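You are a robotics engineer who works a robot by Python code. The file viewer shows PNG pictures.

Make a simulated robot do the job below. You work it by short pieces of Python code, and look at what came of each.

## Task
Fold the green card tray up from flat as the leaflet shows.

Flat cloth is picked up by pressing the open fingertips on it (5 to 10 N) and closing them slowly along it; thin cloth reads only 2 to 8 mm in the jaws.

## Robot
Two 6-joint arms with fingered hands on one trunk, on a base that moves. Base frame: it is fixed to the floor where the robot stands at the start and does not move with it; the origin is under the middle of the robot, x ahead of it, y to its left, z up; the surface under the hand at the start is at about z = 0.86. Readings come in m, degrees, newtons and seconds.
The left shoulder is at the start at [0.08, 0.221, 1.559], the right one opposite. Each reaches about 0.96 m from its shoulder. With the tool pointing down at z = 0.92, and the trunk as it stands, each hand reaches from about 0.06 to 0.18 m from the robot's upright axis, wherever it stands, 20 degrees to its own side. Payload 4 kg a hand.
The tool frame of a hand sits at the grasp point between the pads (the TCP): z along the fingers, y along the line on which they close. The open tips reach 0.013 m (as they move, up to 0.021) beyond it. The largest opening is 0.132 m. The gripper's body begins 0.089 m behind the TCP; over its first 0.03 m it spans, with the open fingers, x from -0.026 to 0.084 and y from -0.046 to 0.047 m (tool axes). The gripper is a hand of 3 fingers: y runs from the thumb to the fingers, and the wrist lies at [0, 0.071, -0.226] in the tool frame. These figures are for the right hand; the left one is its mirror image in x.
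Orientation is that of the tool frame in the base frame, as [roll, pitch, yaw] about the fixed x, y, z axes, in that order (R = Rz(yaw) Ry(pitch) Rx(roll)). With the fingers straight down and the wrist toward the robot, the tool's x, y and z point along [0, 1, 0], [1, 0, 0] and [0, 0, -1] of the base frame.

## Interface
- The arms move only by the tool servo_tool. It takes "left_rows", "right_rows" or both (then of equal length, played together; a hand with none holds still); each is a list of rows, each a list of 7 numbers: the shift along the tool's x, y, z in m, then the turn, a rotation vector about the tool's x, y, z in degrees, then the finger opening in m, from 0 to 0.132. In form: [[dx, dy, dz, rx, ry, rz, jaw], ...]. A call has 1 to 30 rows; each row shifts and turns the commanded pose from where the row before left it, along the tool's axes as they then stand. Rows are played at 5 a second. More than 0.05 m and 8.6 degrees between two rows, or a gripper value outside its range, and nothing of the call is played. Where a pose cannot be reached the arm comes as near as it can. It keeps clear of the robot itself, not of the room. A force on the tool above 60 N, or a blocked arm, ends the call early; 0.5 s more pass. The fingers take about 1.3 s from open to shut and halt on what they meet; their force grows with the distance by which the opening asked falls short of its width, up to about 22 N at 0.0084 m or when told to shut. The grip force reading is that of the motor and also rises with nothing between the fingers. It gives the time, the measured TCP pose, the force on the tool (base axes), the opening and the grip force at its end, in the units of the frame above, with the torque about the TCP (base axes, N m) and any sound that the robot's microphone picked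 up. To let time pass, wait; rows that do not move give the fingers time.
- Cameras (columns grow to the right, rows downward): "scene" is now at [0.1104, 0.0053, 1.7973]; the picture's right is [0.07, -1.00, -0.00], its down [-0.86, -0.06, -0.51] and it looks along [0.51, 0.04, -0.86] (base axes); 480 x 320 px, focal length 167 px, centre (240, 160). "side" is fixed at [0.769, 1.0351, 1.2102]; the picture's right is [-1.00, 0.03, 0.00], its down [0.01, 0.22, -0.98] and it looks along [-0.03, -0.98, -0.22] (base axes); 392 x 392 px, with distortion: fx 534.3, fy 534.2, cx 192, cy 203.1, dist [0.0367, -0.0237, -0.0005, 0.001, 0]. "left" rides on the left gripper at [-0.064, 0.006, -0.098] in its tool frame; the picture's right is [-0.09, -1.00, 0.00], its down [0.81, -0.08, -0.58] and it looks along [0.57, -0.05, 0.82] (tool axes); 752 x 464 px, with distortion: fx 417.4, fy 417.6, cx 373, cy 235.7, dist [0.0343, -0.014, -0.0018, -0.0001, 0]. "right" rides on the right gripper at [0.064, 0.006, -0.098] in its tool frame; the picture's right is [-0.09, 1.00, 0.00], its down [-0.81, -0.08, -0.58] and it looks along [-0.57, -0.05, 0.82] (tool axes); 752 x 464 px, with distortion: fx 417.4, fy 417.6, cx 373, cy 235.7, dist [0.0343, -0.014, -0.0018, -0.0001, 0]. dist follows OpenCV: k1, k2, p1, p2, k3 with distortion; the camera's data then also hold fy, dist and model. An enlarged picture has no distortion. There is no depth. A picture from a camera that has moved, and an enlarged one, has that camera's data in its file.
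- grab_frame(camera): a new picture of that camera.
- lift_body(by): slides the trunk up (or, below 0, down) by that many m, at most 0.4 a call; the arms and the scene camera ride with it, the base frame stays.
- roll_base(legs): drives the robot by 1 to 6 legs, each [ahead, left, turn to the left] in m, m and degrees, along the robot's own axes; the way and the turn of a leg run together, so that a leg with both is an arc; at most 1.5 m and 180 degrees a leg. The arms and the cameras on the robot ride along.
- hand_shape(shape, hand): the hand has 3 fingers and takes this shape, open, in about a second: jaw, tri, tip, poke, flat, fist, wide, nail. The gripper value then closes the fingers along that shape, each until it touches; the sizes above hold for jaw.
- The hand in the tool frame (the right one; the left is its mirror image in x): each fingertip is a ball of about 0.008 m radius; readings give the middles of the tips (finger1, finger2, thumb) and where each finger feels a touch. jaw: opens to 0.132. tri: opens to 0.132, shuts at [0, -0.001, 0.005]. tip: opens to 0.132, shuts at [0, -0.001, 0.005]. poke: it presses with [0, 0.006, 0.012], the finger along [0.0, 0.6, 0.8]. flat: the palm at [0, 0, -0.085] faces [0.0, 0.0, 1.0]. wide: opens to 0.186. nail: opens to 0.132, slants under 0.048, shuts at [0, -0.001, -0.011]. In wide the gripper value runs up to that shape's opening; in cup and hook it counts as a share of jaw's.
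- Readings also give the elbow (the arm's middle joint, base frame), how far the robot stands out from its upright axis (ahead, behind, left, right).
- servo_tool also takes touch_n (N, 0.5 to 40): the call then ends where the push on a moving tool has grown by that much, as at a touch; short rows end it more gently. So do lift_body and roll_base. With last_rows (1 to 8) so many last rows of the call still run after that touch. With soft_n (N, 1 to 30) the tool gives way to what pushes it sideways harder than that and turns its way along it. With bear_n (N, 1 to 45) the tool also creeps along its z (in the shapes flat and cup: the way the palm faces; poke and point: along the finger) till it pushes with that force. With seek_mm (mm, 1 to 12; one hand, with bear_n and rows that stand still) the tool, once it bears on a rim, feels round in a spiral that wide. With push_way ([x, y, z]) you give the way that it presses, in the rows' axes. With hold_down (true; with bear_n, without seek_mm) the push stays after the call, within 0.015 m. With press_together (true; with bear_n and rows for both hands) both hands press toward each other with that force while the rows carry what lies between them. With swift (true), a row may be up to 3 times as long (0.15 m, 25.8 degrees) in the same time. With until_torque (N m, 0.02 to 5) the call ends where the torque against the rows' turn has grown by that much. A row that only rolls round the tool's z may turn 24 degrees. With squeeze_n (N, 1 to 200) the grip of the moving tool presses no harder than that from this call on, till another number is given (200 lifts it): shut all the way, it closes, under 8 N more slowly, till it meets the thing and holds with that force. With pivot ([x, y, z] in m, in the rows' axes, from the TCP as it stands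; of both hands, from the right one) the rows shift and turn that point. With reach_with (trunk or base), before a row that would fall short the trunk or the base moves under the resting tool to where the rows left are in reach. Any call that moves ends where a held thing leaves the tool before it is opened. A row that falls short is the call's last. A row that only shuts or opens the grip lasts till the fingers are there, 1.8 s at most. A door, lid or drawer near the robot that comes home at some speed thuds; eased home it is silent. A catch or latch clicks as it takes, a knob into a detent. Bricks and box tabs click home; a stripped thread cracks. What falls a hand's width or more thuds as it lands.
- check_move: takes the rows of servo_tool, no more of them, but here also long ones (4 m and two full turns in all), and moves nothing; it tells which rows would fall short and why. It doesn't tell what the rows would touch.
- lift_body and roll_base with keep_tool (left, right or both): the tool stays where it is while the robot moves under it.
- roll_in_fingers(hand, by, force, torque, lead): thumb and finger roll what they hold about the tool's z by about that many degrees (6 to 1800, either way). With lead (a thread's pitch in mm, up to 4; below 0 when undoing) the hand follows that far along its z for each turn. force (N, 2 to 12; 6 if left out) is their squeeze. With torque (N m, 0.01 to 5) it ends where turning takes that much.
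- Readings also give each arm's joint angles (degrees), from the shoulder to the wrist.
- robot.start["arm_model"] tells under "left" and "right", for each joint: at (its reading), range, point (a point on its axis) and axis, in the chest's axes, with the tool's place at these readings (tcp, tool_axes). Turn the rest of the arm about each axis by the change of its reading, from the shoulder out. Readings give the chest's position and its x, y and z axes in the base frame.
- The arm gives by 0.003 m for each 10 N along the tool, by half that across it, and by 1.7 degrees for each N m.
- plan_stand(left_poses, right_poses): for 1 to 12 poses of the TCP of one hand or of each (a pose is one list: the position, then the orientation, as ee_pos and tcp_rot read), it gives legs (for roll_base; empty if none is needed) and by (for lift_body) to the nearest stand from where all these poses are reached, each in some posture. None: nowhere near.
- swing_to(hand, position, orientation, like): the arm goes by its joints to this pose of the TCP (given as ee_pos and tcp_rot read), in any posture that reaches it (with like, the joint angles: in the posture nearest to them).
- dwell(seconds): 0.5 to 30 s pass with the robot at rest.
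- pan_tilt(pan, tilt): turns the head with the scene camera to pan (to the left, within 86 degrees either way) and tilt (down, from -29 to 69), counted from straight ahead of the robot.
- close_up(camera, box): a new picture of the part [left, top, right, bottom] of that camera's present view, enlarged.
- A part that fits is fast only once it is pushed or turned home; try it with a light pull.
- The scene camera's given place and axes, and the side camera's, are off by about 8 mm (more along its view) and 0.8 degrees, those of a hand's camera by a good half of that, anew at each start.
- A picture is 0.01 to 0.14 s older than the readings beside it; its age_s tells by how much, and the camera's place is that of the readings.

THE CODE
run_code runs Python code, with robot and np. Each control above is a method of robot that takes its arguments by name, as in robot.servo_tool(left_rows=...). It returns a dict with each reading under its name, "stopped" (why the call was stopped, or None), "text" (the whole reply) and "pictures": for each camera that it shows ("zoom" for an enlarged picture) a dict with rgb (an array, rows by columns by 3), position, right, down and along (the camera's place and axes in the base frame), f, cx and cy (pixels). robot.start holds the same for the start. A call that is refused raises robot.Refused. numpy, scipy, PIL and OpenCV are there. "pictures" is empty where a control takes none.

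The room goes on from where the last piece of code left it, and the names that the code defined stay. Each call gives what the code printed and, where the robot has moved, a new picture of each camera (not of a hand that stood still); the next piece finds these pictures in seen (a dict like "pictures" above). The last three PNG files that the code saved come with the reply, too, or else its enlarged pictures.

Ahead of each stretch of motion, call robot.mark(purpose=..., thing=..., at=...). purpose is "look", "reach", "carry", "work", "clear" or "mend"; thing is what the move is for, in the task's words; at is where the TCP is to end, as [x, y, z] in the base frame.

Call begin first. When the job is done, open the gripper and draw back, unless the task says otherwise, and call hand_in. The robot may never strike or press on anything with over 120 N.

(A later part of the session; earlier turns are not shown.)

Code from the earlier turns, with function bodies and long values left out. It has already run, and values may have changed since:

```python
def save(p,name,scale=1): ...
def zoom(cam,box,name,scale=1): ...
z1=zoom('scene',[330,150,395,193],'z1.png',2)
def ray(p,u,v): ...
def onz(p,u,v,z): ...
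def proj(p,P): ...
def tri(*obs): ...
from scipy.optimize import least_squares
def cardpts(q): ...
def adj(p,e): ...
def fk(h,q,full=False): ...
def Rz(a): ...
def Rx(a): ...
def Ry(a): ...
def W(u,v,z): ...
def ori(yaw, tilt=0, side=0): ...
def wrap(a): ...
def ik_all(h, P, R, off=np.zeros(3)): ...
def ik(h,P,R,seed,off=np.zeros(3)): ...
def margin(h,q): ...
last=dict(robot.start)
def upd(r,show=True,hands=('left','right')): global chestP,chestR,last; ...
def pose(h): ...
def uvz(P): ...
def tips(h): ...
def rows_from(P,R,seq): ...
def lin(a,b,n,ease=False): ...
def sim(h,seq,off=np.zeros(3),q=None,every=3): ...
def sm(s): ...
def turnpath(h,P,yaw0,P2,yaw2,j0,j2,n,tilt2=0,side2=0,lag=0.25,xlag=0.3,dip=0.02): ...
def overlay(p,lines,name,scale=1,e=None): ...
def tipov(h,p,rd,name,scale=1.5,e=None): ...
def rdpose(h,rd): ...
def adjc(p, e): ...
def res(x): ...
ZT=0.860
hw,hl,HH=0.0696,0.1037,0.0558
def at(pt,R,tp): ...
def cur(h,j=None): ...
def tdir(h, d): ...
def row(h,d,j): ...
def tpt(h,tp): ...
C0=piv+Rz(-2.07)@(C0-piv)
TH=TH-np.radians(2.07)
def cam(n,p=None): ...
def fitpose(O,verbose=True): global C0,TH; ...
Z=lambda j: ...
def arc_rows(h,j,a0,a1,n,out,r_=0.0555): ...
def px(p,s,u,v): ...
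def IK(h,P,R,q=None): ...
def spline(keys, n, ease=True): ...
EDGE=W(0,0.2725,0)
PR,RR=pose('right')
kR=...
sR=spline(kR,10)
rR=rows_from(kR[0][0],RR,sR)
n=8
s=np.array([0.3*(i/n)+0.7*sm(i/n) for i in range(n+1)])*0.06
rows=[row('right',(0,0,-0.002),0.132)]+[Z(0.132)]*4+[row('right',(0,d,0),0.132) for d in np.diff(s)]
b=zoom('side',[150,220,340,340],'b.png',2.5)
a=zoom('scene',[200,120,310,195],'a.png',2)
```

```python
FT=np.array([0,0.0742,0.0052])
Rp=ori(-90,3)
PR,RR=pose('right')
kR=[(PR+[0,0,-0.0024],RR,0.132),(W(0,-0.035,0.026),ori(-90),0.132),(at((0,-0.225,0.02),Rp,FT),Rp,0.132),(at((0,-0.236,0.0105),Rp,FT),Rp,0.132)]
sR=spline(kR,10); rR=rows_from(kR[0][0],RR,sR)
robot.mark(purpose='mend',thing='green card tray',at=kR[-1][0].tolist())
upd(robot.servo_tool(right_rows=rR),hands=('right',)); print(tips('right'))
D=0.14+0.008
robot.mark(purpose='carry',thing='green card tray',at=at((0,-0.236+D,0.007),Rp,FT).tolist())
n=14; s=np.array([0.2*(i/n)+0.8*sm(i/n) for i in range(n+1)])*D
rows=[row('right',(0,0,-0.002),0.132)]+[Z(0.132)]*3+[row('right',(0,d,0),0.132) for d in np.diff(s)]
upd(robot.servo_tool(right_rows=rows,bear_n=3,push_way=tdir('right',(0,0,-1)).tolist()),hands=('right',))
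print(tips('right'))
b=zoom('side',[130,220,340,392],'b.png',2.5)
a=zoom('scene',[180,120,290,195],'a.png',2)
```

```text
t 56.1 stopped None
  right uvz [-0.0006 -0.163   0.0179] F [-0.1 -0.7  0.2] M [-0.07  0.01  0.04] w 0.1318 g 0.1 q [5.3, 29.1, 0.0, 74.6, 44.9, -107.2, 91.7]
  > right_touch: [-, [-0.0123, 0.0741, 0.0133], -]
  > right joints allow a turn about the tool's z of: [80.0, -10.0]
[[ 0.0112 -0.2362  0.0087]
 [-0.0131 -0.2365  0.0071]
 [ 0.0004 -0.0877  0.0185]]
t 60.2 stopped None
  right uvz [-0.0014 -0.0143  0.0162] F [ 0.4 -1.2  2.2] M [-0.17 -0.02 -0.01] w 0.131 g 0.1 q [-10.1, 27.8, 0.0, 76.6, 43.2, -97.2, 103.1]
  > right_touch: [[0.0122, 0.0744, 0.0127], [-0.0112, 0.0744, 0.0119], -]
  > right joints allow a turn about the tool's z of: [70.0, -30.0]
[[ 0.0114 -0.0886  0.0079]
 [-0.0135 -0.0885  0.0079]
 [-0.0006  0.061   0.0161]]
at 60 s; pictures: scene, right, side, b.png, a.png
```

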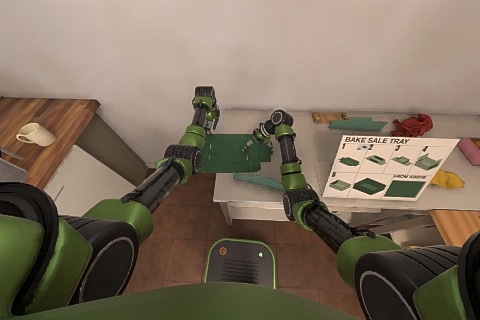

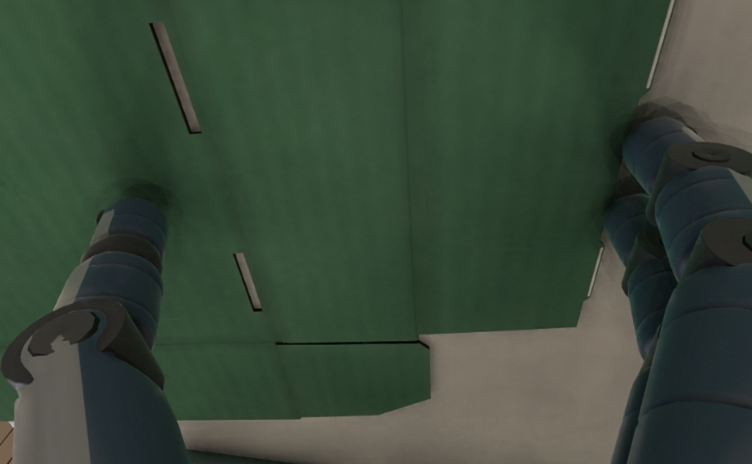

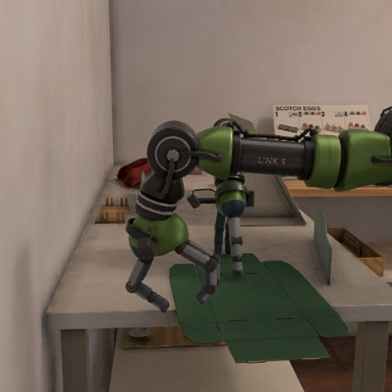

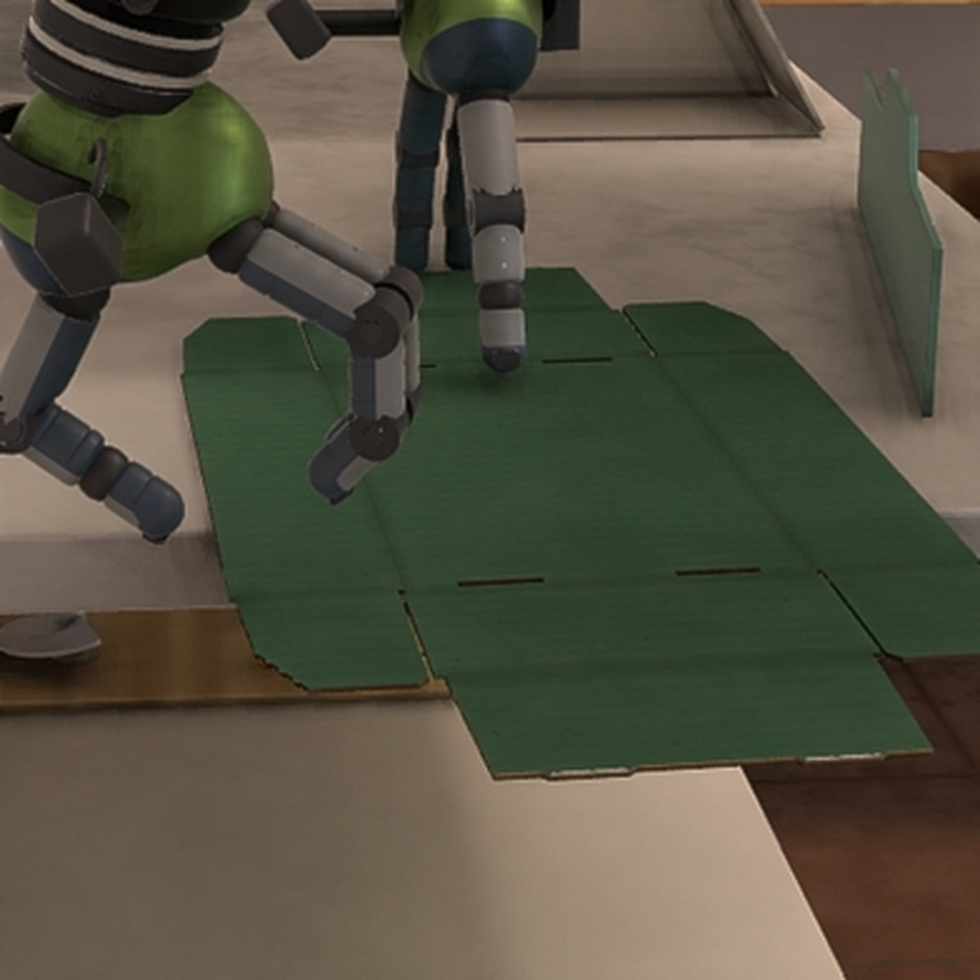

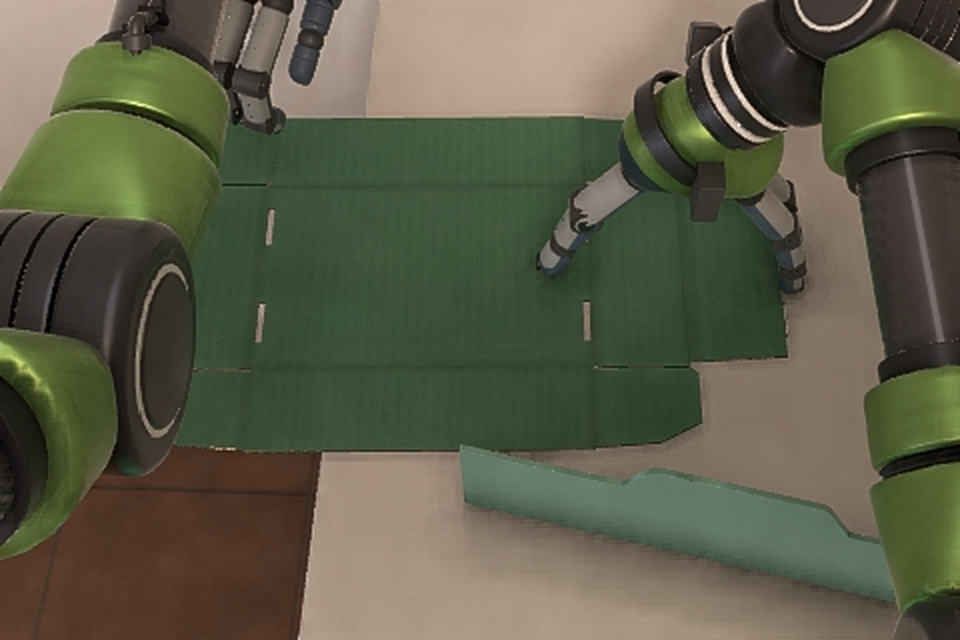

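```python
fitpose([('right',seen['right'],1,{'baseNR':(276,343),'wallNR':(301,418),'siFR':(195,132),'soNR':(258,310),'soFR':(156,23),'siNR':(238,253),'tipNR':(577,326),'crNR':(419,335)}),
('side',b,2.5,{'baseNL':(820,572),'baseFL':(401,592),'wallFL':(231,600),'wallFR':(181,374),'wallNR':(787,352),'baseNR':(654,354),'siNL':(677,573),'soNL':(761,569),'soFL':(458,583),'siFL':(544,580),'tipNR':(574,268)}),
('scene',a,2,{'baseFL':(267,185),'baseNL':(251,369),'baseNR':(595,367),'wallFR':(583,116),'tipNR':(788,356)})])
print(uvz(EDGE),tips('right'),tips('left'))
PR,RR=pose('right')
kR=[(PR+[0,0,-0.001],RR,0.132),(PR+W(0,0.012,0.009)-W(0,0,0),RR,0.132),(W(0,-0.065,0.022),ori(-90),0.132),(W(0,-0.05,0.016),ori(-90),0.132)]
sR=spline(kR,8); rR=rows_from(kR[0][0],RR,sR)
PL,RL=pose('left'); RLf=ori(161,-22)
TT=np.array(last['left_fingertips'][2]); print(TT)
kL=[(PL,RL,0.048),(at((0.141,0.085,-0.008),RLf,TT),RLf,0.048)]
sL=spline(kL,8); rL=rows_from(PL,RL,sL)
print(robot.check_move(left_rows=rL,right_rows=rR)['text'])
robot.mark(purpose='reach',thing='far long wall of the tray',at=kL[-1][0].tolist())
upd(robot.servo_tool(left_rows=rL,right_rows=rR))
upd(robot.servo_tool(right_rows=[Z(0.132)]*4,bear_n=18,hold_down=True))
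print(tips('right'),tips('left'))
b=zoom('side',[120,260,220,360],'b.png',2.5)
```

```text
[0.6609 0.1847 0.    ] 5.784776297490181 res mm [ 0.2  0.5  0.4  0.8  0.5  0.9  0.7  0.9  0.3  0.8  0.6  0.9 -0.3  0.9  1.1 -1.2 -0.2 -0.2  0.2  0.2 -0.6  0.4 -1.4  0.5 -0.8 -0.3 -0.4  1.   0.2  0.8  0.2
  0.7  0.   1.1 -0.   0.7 -0.5 -0.1  1.4  0.  -0.2 -0.1 -1.7 -1.1 -0.8  0.  -0.5 -0. ]
[0.0035 0.0504 0.    ] [[ 0.0105 -0.2304  0.0079]
 [-0.0144 -0.2301  0.0079]
 [-0.0005 -0.0807  0.0161]] [[0.0969 0.116  0.0482]
 [0.0883 0.0933 0.0484]
 [0.1498 0.0838 0.0247]]
[-0.0004 -0.0329 -0.0112]
every row is in reach
left fingertips at the last pose, as now bent (base frame): [[0.736, 0.308, 0.876], [0.73, 0.285, 0.876], [0.792, 0.283, 0.853]]
right fingertips at the last pose, as now bent (base frame): [[0.686, 0.063, 0.871], [0.662, 0.061, 0.871], [0.659, 0.21, 0.874]]
t 63.2 stopped None
  left uvz [ 0.1084  0.0958 -0.0035] F [0.  0.2 0.1] M [ 0.   -0.01  0.03] w 0.0487 g 0.0 q [-0.6, 44.6, 0.0, 46.5, 3.9, -73.4, 166.9]
  right uvz [ 0.0001 -0.0482  0.0158] F [ 0.3  0.4 -0.1] M [-0.01 -0.04 -0.01] w 0.1317 g 0.1 q [-22.0, 31.8, 0.0, 70.7, 38.3, -89.1, 110.5]
  > left joints allow a turn about the tool's z of: [40.0, 0.0]
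  > right joints allow a turn about the tool's z of: [60.0, -50.0]
t 64.2 stopped None
  left uvz [ 0.1062  0.0952 -0.0046] F [-0.3  0.  -0.6] M [ 0.01 -0.01  0.01] w 0.0487 g 0.1 q [-0.6, 44.9, 0.0, 45.8, 4.0, -73.0, 166.8]
  right uvz [ 0.002  -0.0478  0.0125] F [-2.3  0.9 19. ] M [-0.28 -0.01 -0.01] w 0.1316 g 0.0 q [-22.1, 32.0, 0.0, 69.6, 38.0, -88.3, 109.9]
  > left_mean force: [0.2, 0.09, -0.37]
  > right_mean force: [-0.35, 0.79, 9.6]
  > right_still pressing with: 18
  > right_touch: [[0.0117, 0.0761, 0.0116], [-0.0123, 0.0764, 0.0105], [0.0005, -0.075, 0.0111]]
  > right joints allow a turn about the tool's z of: [60.0, -60.0]
[[ 0.0135 -0.1239  0.0076]
 [-0.0101 -0.1225  0.0069]
 [ 0.0034  0.0274  0.0086]] [[ 0.0855  0.115   0.0171]
 [ 0.0774  0.0921  0.0173]
 [ 0.1391  0.0843 -0.0066]]
at 64 s; pictures: scene, right, left, side, b.png
```

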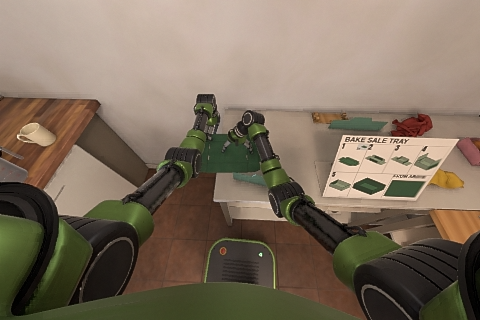

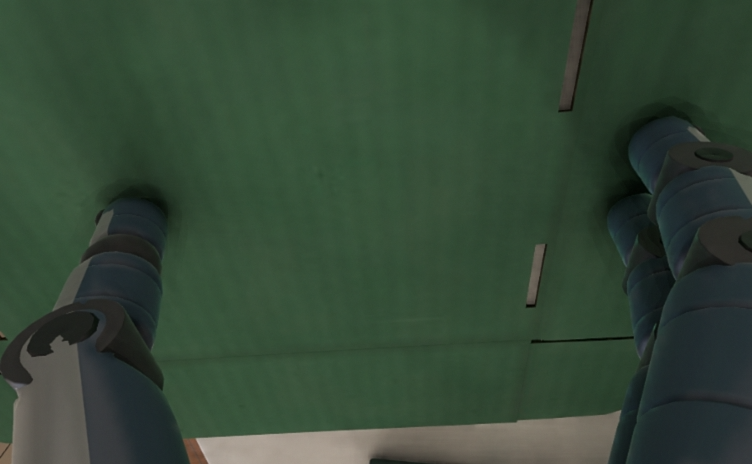

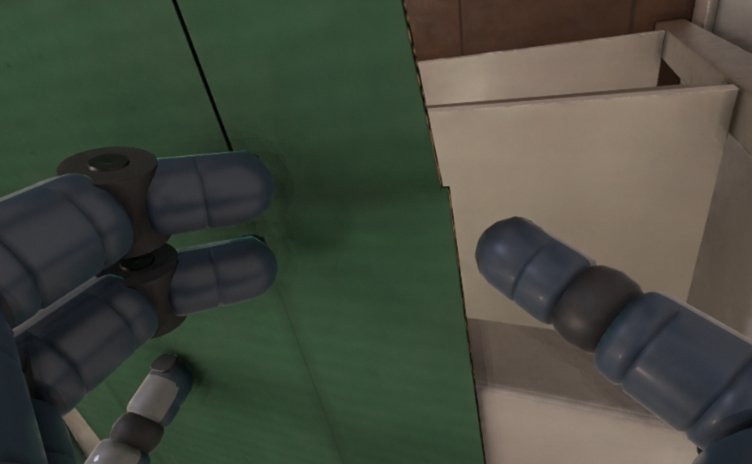

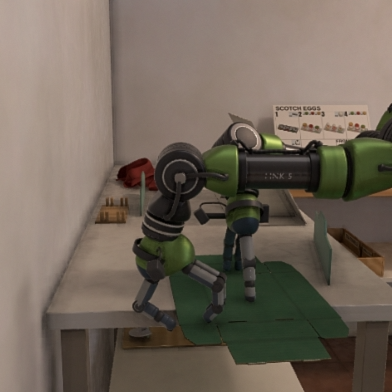

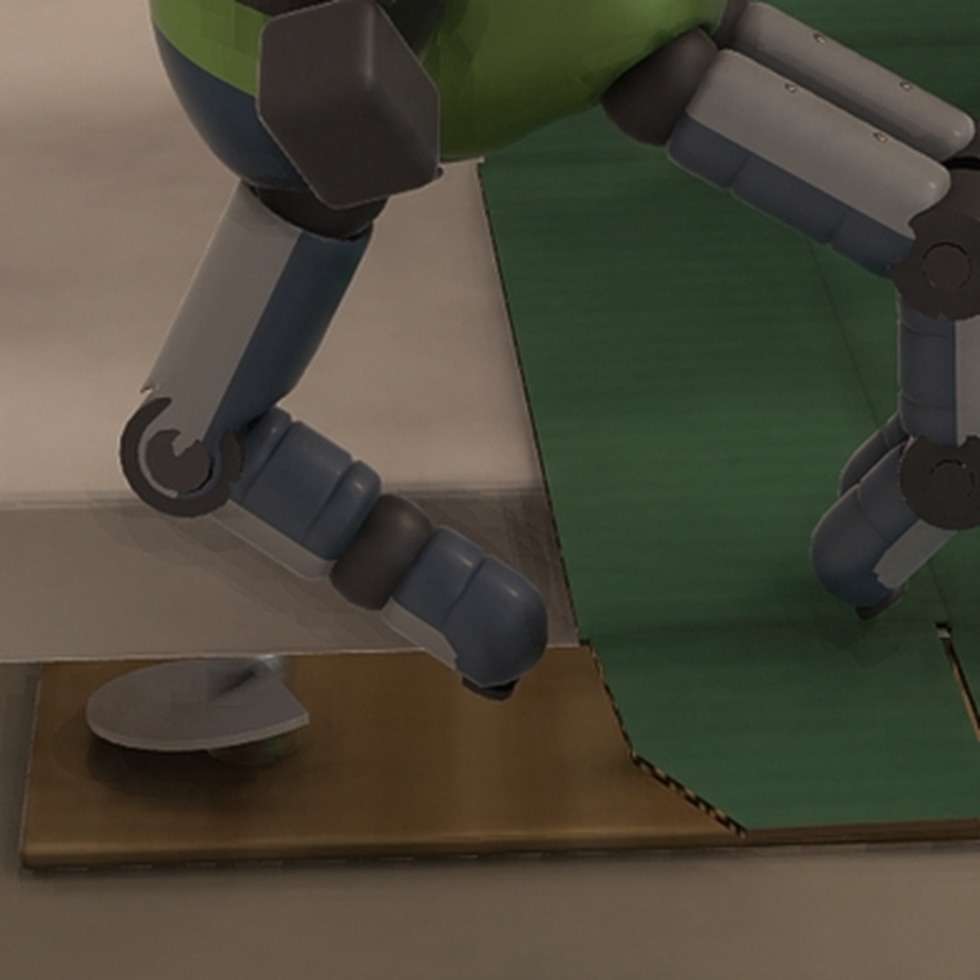

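```python
def pol(sgn,Rr,phi,v): return (sgn*(hw+Rr*np.cos(np.radians(phi))),v,0.001+Rr*np.sin(np.radians(phi)))
PL,RL=pose('left')
seq=[(at((0.134,0.085,-0.009),RLf,TT),RLf,0.048),(at((0.128,0.085,-0.0095),RLf,TT),RLf,0.048),(at((0.122,0.085,-0.0085),RLf,TT),RLf,0.048)]
phis=np.r_[-5,2,np.linspace(10,119,15)]
for ph in phis:
    Rr=np.interp(ph,[-5,20],[0.049,0.045]); R_=ori(161,np.interp(ph,[20,119],[-22,-8]))
    seq.append((at(pol(1,Rr,ph,np.interp(ph,[0,60],[0.085,0.083])),R_,TT),R_,0.048))
seq+= [seq[-1]]*3
rL=rows_from(PL,RL,seq)
print(robot.check_move(left_rows=rL)['text'])
robot.mark(purpose='work',thing='far long wall of the tray',at=seq[-1][0].tolist())
upd(robot.servo_tool(left_rows=rL))
print(tips('left'))
b=zoom('side',[140,220,340,392],'b.png',2.5)
```

```text
every row is in reach
left fingertips at the last pose, as now bent (base frame): [[0.641, 0.298, 0.907], [0.635, 0.275, 0.907], [0.701, 0.272, 0.899]]
t 69.1 stopped None
  left uvz [0.0147 0.0928 0.034 ] F [2.5 0.9 0. ] M [ 0.02 -0.02  0.06] w 0.0478 g 0.0 q [-0.5, 19.1, 0.0, 94.9, 7.0, -82.2, 168.5]
  right uvz [ 0.0022 -0.0481  0.0126] F [-1.6 -0.5 18.2] M [-0.42 -0.01  0.  ] w 0.1305 g 0.2 q [-22.1, 32.2, 0.0, 69.3, 37.7, -88.4, 110.0]
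  > left_mean force: [2.54, 0.49, 1.33]
  > left_touch: [-, -, [0.0051, -0.0331, -0.0021]]
  > right_mean force: [-2.31, -0.26, 17.63]
  > right_still pressing with: 18
  > right_touch: [[0.0101, 0.0747, 0.0114], [-0.0118, 0.076, 0.0109], [0.0001, -0.0758, 0.0103]]
  > left joints allow a turn about the tool's z of: [80.0, 0.0]
[[-0.0105  0.1141  0.0484]
 [-0.0185  0.0912  0.0487]
 [ 0.0468  0.0817  0.0417]]
at 69 s; pictures: scene, left, side, b.png
```

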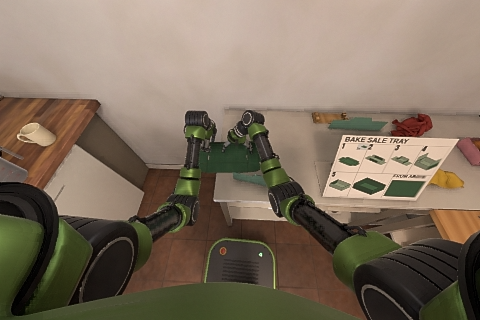

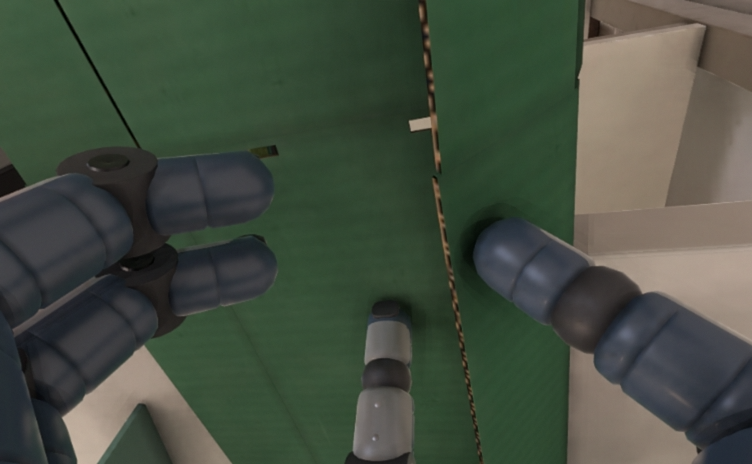

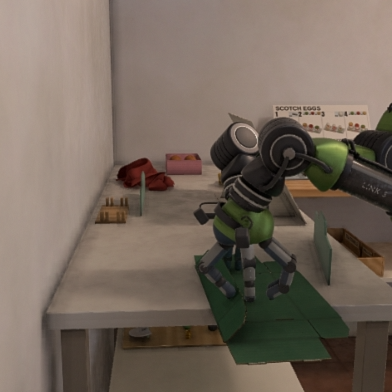

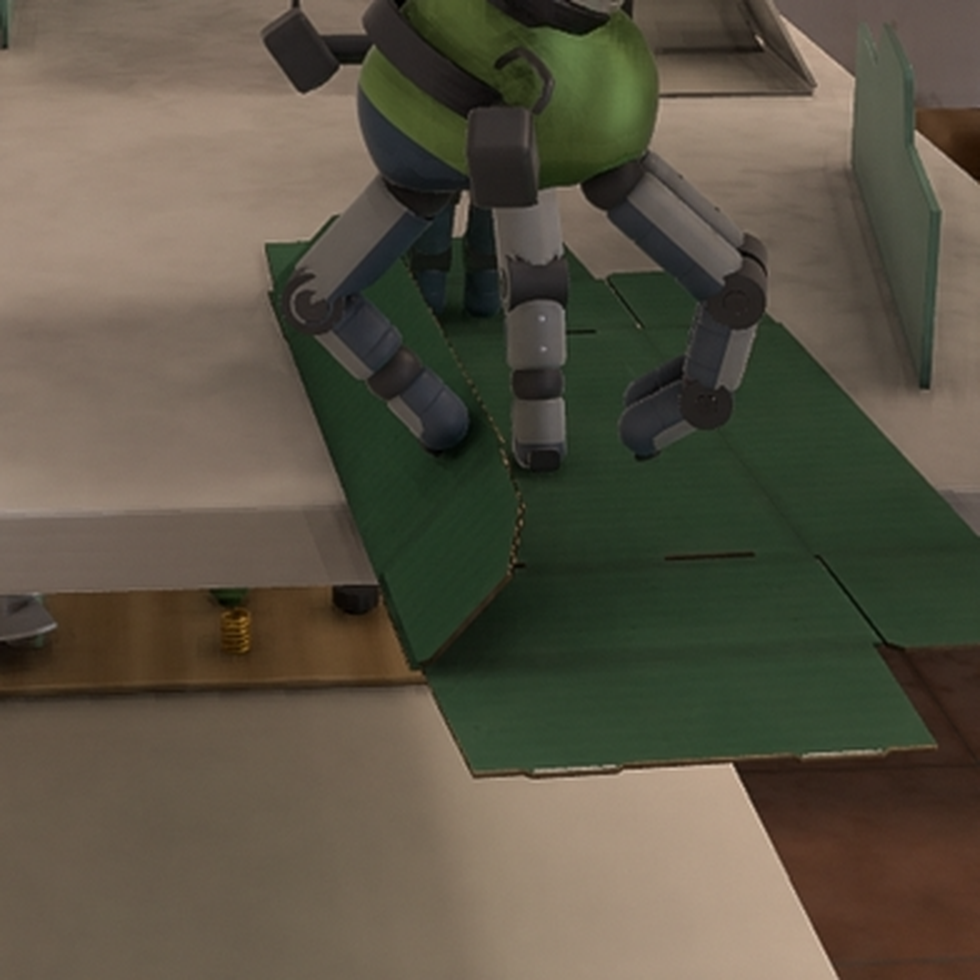

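```python
PL,RL=seq[-1][:2]
seq2=[]
for ph in np.linspace(110,68,6):
    Rr=np.interp(ph,[68,119],[0.050,0.045])
    seq2.append((at(pol(1,Rr,ph,0.083),RL,TT),RL,0.048))
robot.mark(purpose='clear',thing='far long wall of the tray',at=seq2[-1][0].tolist())
upd(robot.servo_tool(left_rows=rows_from(PL,RL,seq2)))
print(tips('left'))
b=zoom('side',[140,220,340,392],'b.png',2.5)
```

```text
t 71.7 stopped None
  left uvz [0.0579 0.0941 0.0398] F [0.7 0.9 0.8] M [-0.01  0.02 -0.01] w 0.0487 g 0.0 q [0.2, 25.6, 0.0, 85.9, 7.4, -79.9, 167.5]
  right uvz [ 0.0024 -0.0482  0.0128] F [-2.  -0.3 17. ] M [-0.41 -0.04 -0.03] w 0.1314 g 0.0 q [-22.1, 32.1, 0.0, 69.5, 37.8, -88.4, 109.9]
  > right_still pressing with: 18
  > right_touch: [[0.0104, 0.0757, 0.0112], [-0.0123, 0.0759, 0.0112], [0.0003, -0.0756, 0.0104]]
  > left joints allow a turn about the tool's z of: [90.0, 0.0]
[[0.0329 0.1155 0.0542]
 [0.0248 0.0926 0.0546]
 [0.0902 0.0828 0.0466]]
at 72 s; pictures: scene, left, side, b.png
```

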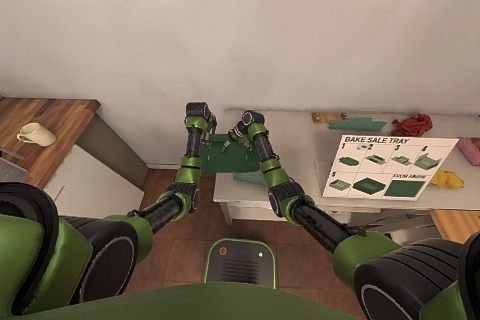

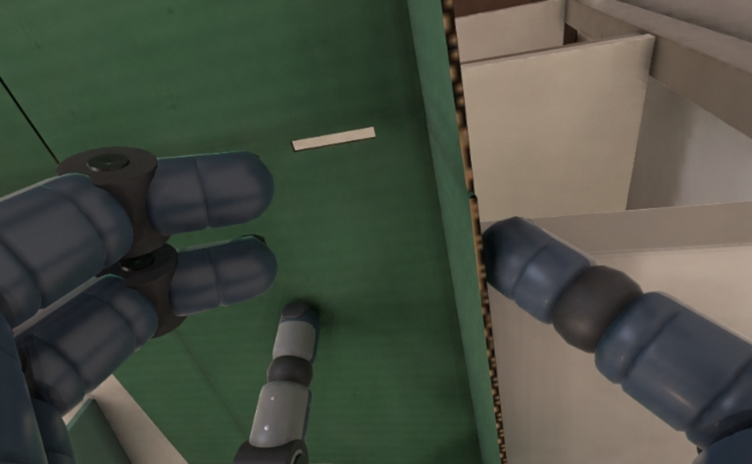

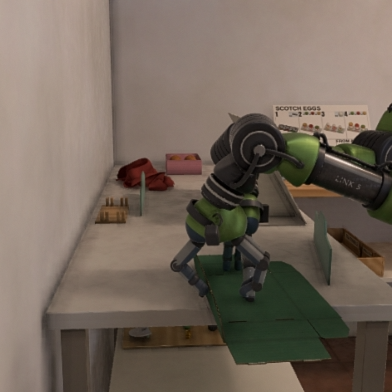

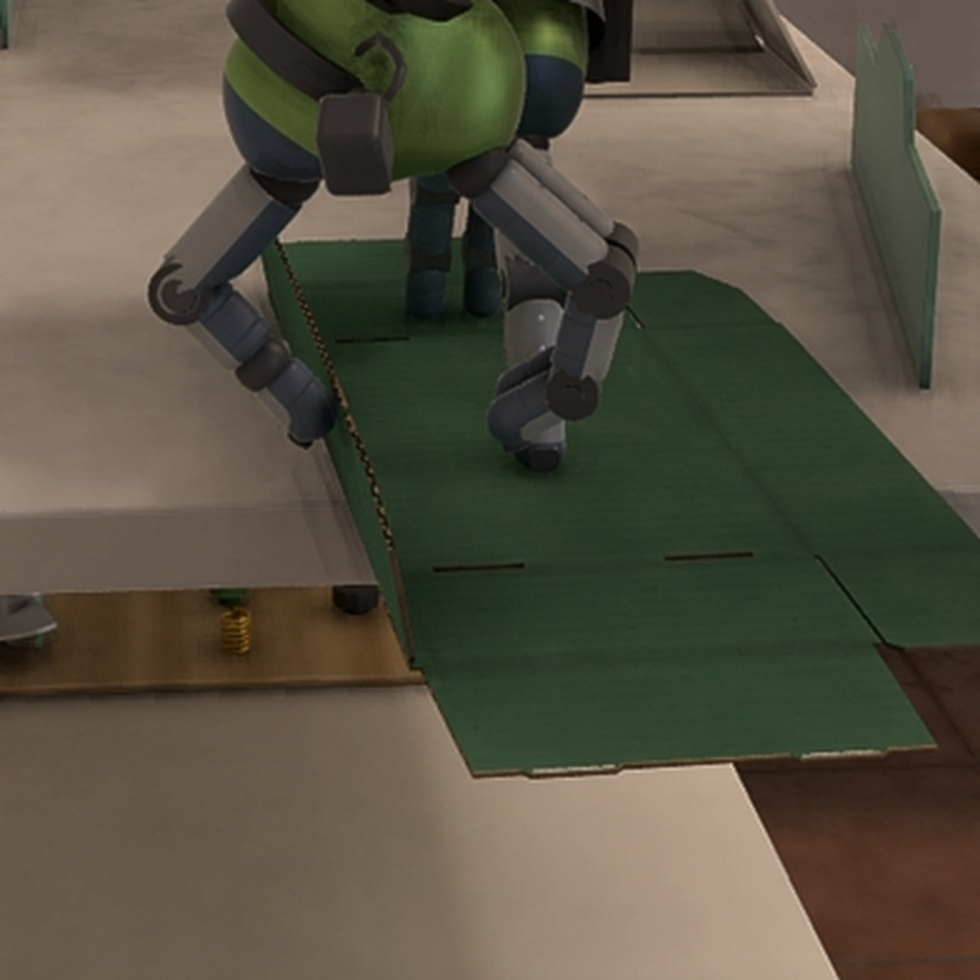

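```python
d=zoom('left',[420,170,580,290],'d.png',1.2)
c=zoom('side',[180,250,250,370],'c.png',2.5)
```

```text
at 72 s; pictures: d.png, c.png
```

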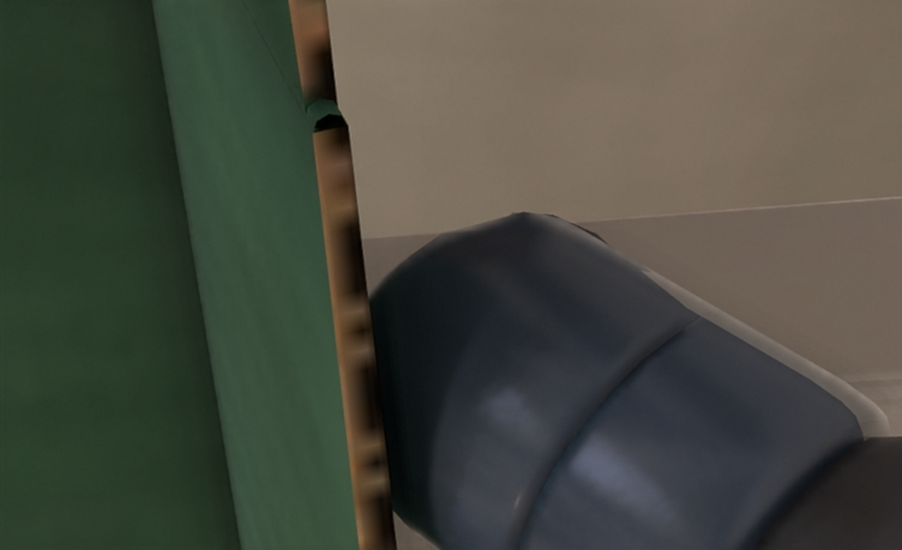

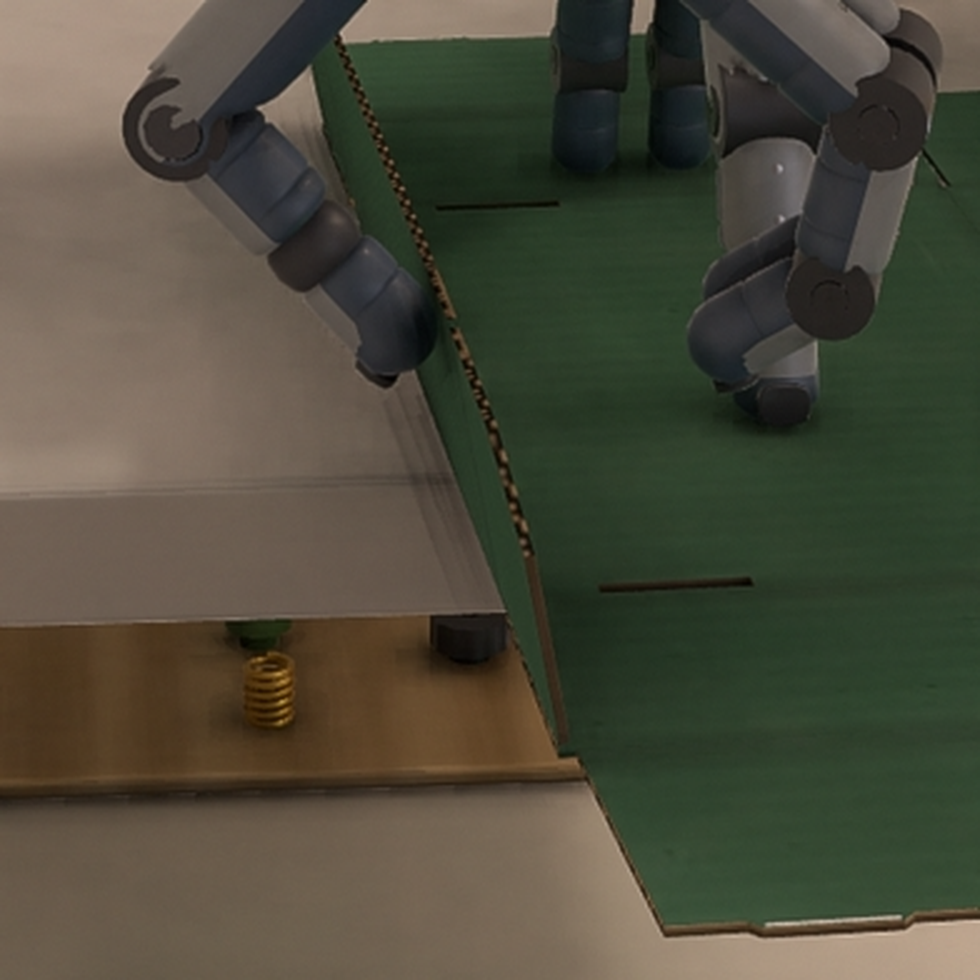

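```python
O_,I_,WI=0.0606,0.0586,0.1289
ST=dict(F=77.,N=0.,FL=0.,FR=0.,NL=0.,NR=0.,oL=0.,oR=0.,iL=0.,iR=0.)
def wallpt(s,r,v,st=None,e=0,psi=0):
    st=st or ST; sg=1 if s=='F' else -1; t=np.radians(st[s]); p=np.radians(psi)
    d=np.array([sg*np.cos(t),0,np.sin(t)]); n=np.array([-sg*np.sin(t),0,np.cos(t)])
    return np.array([sg*hw,v,0.001])+r*d+e*(np.cos(p)*np.array([0,np.sign(v),0])+np.sin(p)*n)
def earpt(k,r,e,st=None):
    st=st or ST; return wallpt(k[0],r,hl*(1 if k[1]=='L' else -1),st,e,st[k])
def endpt(s,u,r,ri=0,st=None):
    st=st or ST; sv=1 if s=='L' else -1; a=np.radians(st['o'+s]); b_=a+np.radians(st['i'+s])
    return np.array([u,sv*(hl+r*np.cos(a)+ri*np.cos(b_)),0.001+r*np.sin(a)+ri*np.sin(b_)])
EAR=[(0.001,0),(0.001,0.057),(0.005,0.0615),(0.0385,0.0615),(0.0535,0.037),(0.0535,0)]
def model(st=None):
    st=st or ST; L=[[(hw,hl,.002),(hw,-hl,.002),(-hw,-hl,.002),(-hw,hl,.002),(hw,hl,.002)]]
    for s in 'FN':
        L.append([wallpt(s,0,hl,st),wallpt(s,HH,hl,st),wallpt(s,HH,-hl,st),wallpt(s,0,-hl,st)])
        for e in 'LR': L.append([earpt(s+e,r,ee,st) for r,ee in EAR])
    for s in 'LR':
        L.append([endpt(s,hw-.001,0,0,st),endpt(s,hw-.001,O_,0,st),endpt(s,-hw+.001,O_,0,st),endpt(s,-hw+.001,0,0,st)])
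        L.append([endpt(s,WI/2,O_,0,st),endpt(s,WI/2,O_,I_,st),endpt(s,-WI/2,O_,I_,st),endpt(s,-WI/2,O_,0,st)])
    return [[W(*p) for p in l] for l in L]
def feat(k,st):
    # names as before, plus ears
    sv=1 if k[-1]=='L' else -1; su=1 if k[-2]=='F' else -1; t=k[:-2]
    if t=='base': return np.array([su*hw,sv*hl,.002])
    if t=='so': return np.array([su*.0507,sv*.1014,.002])
    if t=='si': return np.array([su*.0223,sv*.1014,.002])
    if t=='wall': return wallpt(k[-2],HH,sv*hl,st)
    if t=='tip': return endpt(k[-1],su*WI/2,O_,I_,st)
    if t=='cr': return endpt(k[-1],su*WI/2,O_,0,st)
    if t=='oc': return endpt(k[-1],su*(hw-.001),O_,0,st)
    if t=='ea': return earpt(k[-2:],*EAR[3],st)
    if t=='eb': return earpt(k[-2:],*EAR[4],st)
    if t=='ec': return earpt(k[-2:],*EAR[2],st)
def fit(O,free=(),pose_=True):
    global C0,TH
    def rs(y):
        st=dict(ST); st.update(zip(free,y[3:])); r=[]
        for n,p,s,o in O:
            pp=cam(n,p)
            for k,uv in o.items():
                X=np.array([y[0],y[1],ZT])+Rz(np.degrees(y[2]))@feat(k,st); dep=(X-pp['position'])@pp['along']
                r+=list((proj(pp,X)[0]-(np.array(uv)+0.5)/s+0.5)*dep/pp['f']*1000)
        w=5 if pose_ else 1e4
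        return np.r_[r,(y[0]-C0[0])*w,(y[1]-C0[1])*w,(y[2]-TH)*w*0.1]
    S=least_squares(rs,[C0[0],C0[1],TH]+[ST[k] for k in free],x_scale=[.001,.001,.01]+[1]*len(free))
    C0=np.array([S.x[0],S.x[1],0]); TH=S.x[2]; ST.update(zip(free,S.x[3:]))
    print(C0,round(np.degrees(TH),2),{k:round(ST[k],1) for k in free},'res mm',S.fun[:-3].round(1))
fit([('side',b,2.5,{'baseNL':(817,556),'wallNR':(781,322),'baseNR':(642,327),'siNL':(666,557),'soNL':(753,553),'soFL':(434,569),'siFL':(524,566),'soFR':(337,341),'siFR':(409,338),'tipNL':(936,744),'tipFL':(473,774)}),
('left',seen['left'],1,{'siFL':(293,146),'soFL':(375,132),'wallFL':(476,197)})],free=('F','oL'))
overlay(cam('side',b),model(),'b.png',2.5); overlay(cam('left'),model(),'l.png',1.3)
print(tips('right'),tips('left'))
```

```text
[0.6602 0.1872 0.    ] 5.48 {'F': np.float64(77.6), 'oL': np.float64(0.5)} res mm [-0.8 -0.3 -0.2  1.2 -0.3  0.4 -0.4  0.7  0.1  0.6 -0.3  0.4 -0.1 -0.  -0.5  0.3  0.   0.3  1.1  0.4 -1.7 -0.4 -1.   1.1 -1.8  1.1 -0.1 -0.5]
[[ 0.0157 -0.1253  0.0083]
 [-0.0096 -0.1248  0.0076]
 [ 0.004   0.0243  0.0085]] [[0.0327 0.1131 0.0542]
 [0.0248 0.0901 0.0546]
 [0.0902 0.0807 0.0466]]
at 72 s; pictures: b.png, l.png
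```

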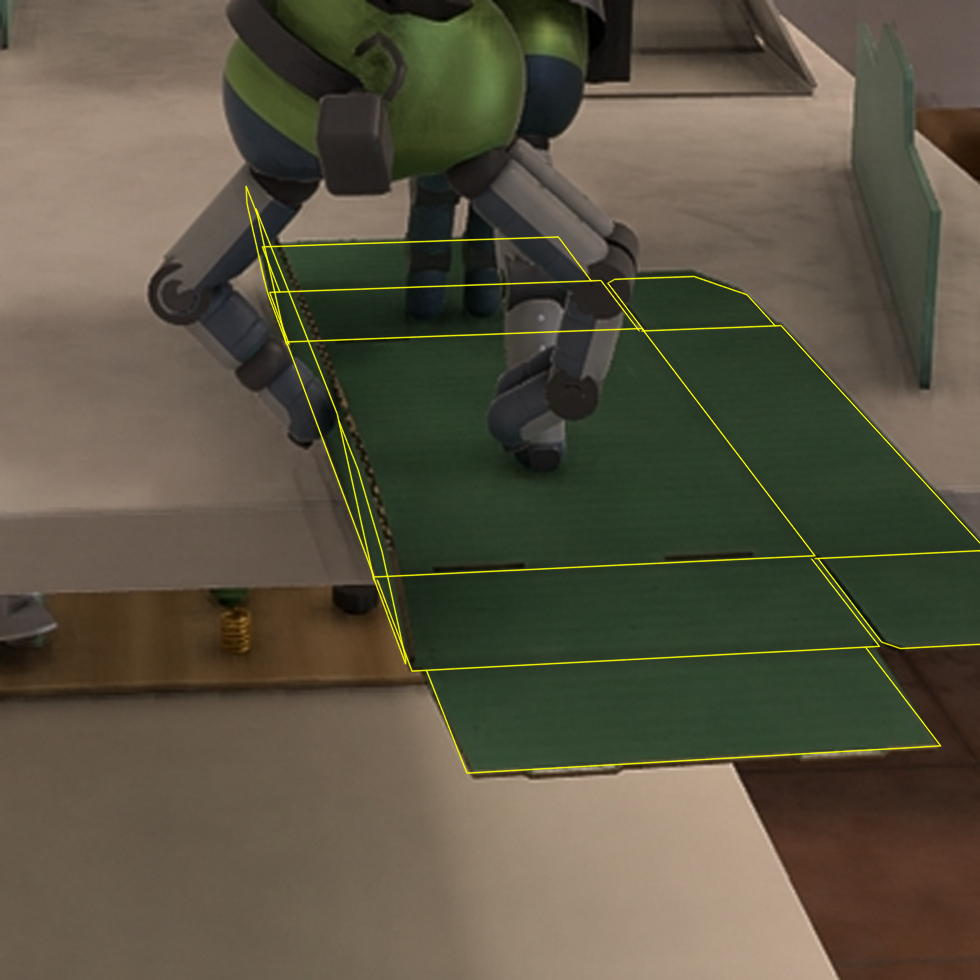

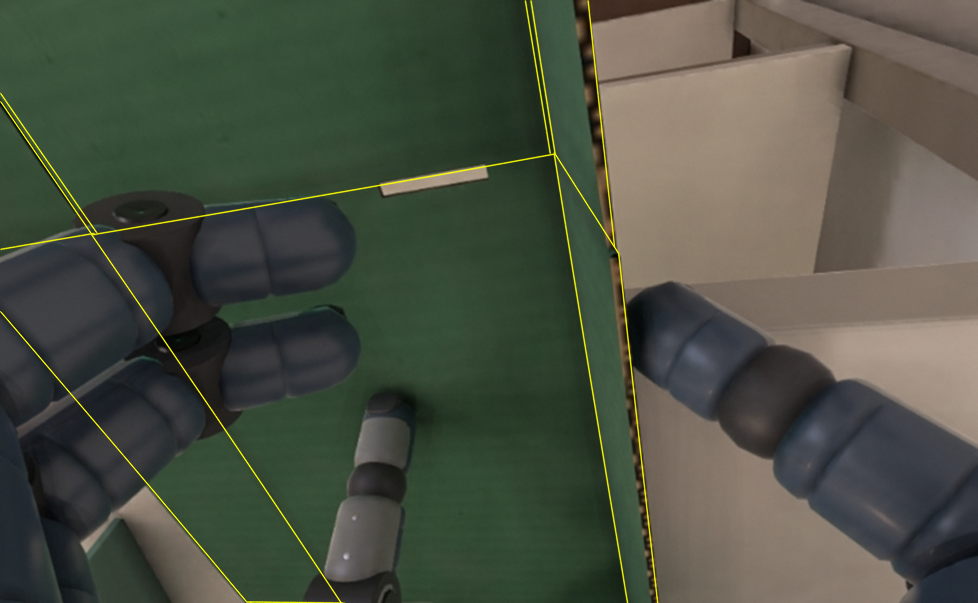

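```python
PL,RL=seq2[-1][:2]; RL8=ori(161.3,-8)
seq=[]
for ph in [76,88,100,112,122,130,136,139.5,139.5,139.5,139.5,133,122,108,94,82,74]:
    Rr=np.interp(ph,[68,119],[0.049,0.045])
    seq.append((at(pol(1,Rr,ph,0.081),RL8,TT),RL8,0.048))
robot.mark(purpose='work',thing='far long wall of the tray',at=seq[-1][0].tolist())
upd(robot.servo_tool(left_rows=rows_from(PL,RL,seq)))
print(tips('left'))
b=zoom('side',[140,220,340,392],'b.png',2.5)
```

```text
t 75.6 stopped None
  left uvz [0.0524 0.0919 0.0417] F [1.  0.5 0.2] M [ 0.02  0.   -0.02] w 0.0484 g 0.1 q [0.1, 24.8, 0.0, 87.3, 7.3, -80.5, 167.7]
  right uvz [ 0.0026 -0.0507  0.0127] F [-2.5 -1.1 16.4] M [-0.34  0.01  0.11] w 0.1302 g 0.0 q [-22.1, 32.2, 0.0, 69.4, 37.9, -88.5, 109.6]
  > right_still pressing with: 18
  > right_touch: [[0.0112, 0.0761, 0.0109], [-0.0117, 0.0764, 0.011], [-0.0002, -0.075, 0.0113]]
  > left joints allow a turn about the tool's z of: [90.0, 0.0]
[[0.0272 0.1132 0.0561]
 [0.0193 0.0902 0.0565]
 [0.0846 0.0809 0.0499]]
at 76 s; pictures: scene, left, side, b.png
```

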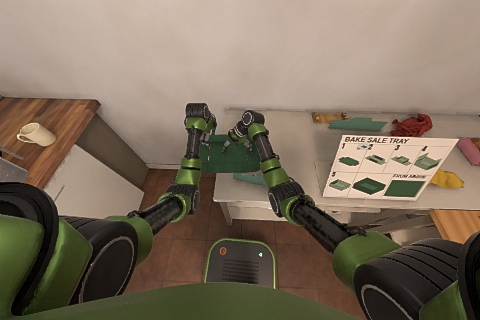

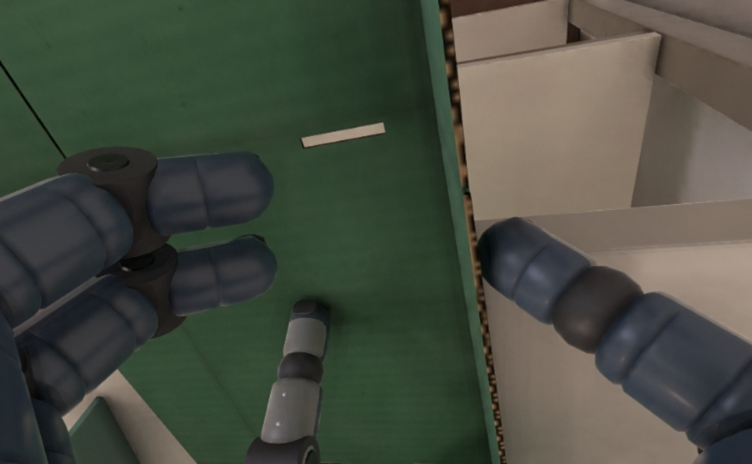

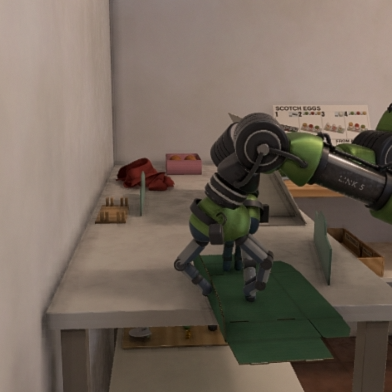

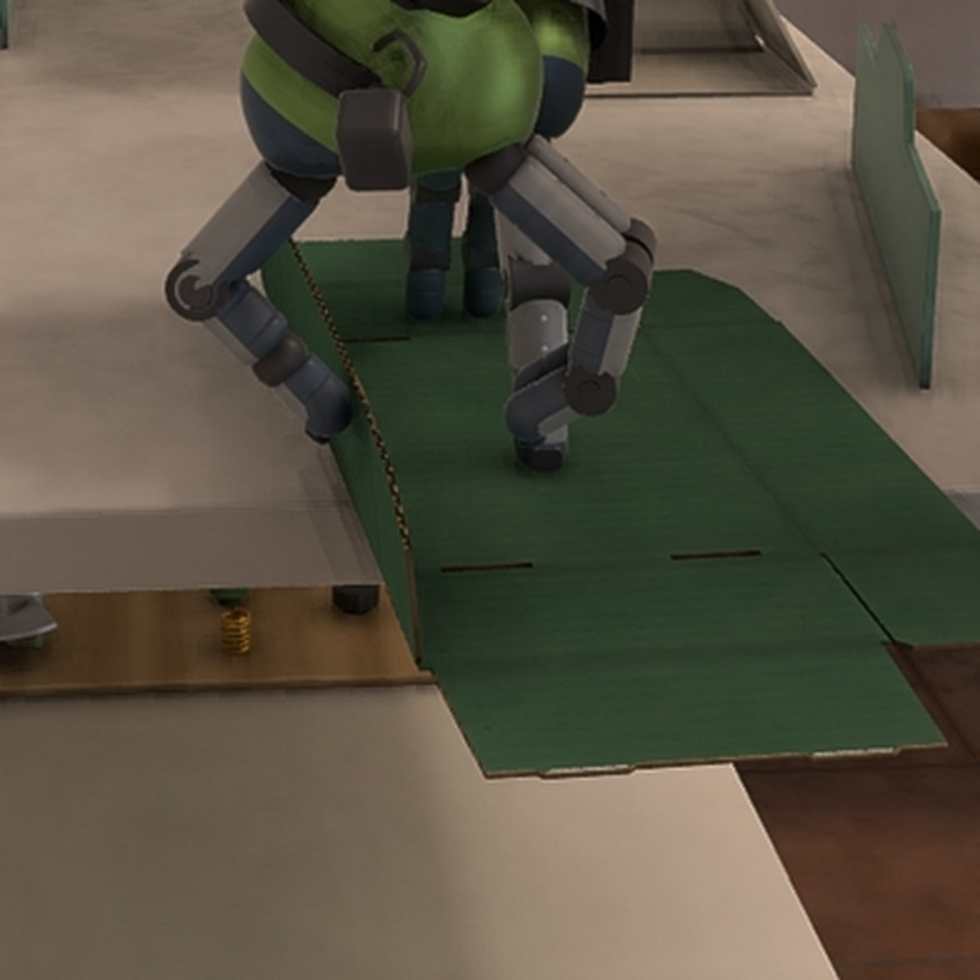

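```python
fit([('side',b,2.5,{'baseNL':(822,554),'wallNR':(781,321),'siNL':(671,556),'soNL':(762,552),'soFL':(441,569),'siFL':(533,565),'siFR':(410,338),'tipNL':(946,742),'tipFL':(484,774)}),
('left',seen['left'],1,{'siFL':(302,144),'soFL':(385,128),'wallFL':(466,194)})],free=('F',))
FM=np.array([0,0.0322,-0.0098])
PL,RL=seq[-1][:2]
RLn=ori(161.3,20)
kL=[(PL,RL,0.048),(at((0.083,0.081,0.073),RL8,TT),RL8,0.048),(at((0.045,0.076,0.078),ori(161.3,-2),TT),ori(161.3,-2),0.048),
    (at((-0.125,0.083,0.035),ori(161.3,16),FM),ori(161.3,16),0.048),(at((-0.143,0.083,0.008),RLn,FM),RLn,0.048),(at((-0.143,0.083,-0.007),RLn,FM),RLn,0.048)]
sL=spline(kL,15); rL=rows_from(PL,RL,sL)
print(np.abs(rL).max(0)); print(robot.check_move(left_rows=rL)['text'])
robot.mark(purpose='reach',thing='near long wall of the tray',at=kL[-1][0].tolist())
upd(robot.servo_tool(left_rows=rL))
print(tips('left'))
b=zoom('side',[170,220,392,392],'b.png',2.5)
```

```text
[0.6589 0.1865 0.    ] 5.99 {'F': np.float64(82.7)} res mm [-0.6 -0.2 -0.4  1.  -0.1  0.6 -0.9  0.4 -0.3  0.3 -0.8  0.  -0.   0.2  1.1  0.2 -1.4 -0.5 -1.1  0.4 -2.1  0.8 -0.1 -0.5]
[0.009  0.0172 0.0119 2.9465 0.018  0.2053 0.048 ]
every row is in reach
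left fingertips at the last pose, as now bent (base frame): [[0.512, 0.265, 0.851], [0.507, 0.242, 0.851], [0.568, 0.241, 0.876]]
t 79.3 stopped None
  left uvz [-0.1108  0.0723 -0.0064] F [-0.2  0.   0.5] M [-0.01  0.01  0.03] w 0.0484 g 0.0 q [-3.1, -18.0, 0.0, 121.6, 11.8, -44.2, 167.1]
  right uvz [ 0.0036 -0.05    0.0128] F [-2.6 -0.2 18.4] M [-0.37 -0.04  0.12] w 0.1312 g 0.1 q [-22.1, 32.4, 0.0, 68.9, 37.9, -88.4, 109.5]
  > right_still pressing with: 18
  > right_touch: [[0.0117, 0.0755, 0.0107], [-0.0114, 0.0751, 0.0107], [-0.0007, -0.0749, 0.0109]]
  > left joints allow a turn about the tool's z of: [110.0, 0.0]
[[-0.1391  0.0944 -0.0081]
 [-0.147   0.0714 -0.0078]
 [-0.0859  0.064   0.0168]]
at 79 s; pictures: scene, left, side, b.png
```

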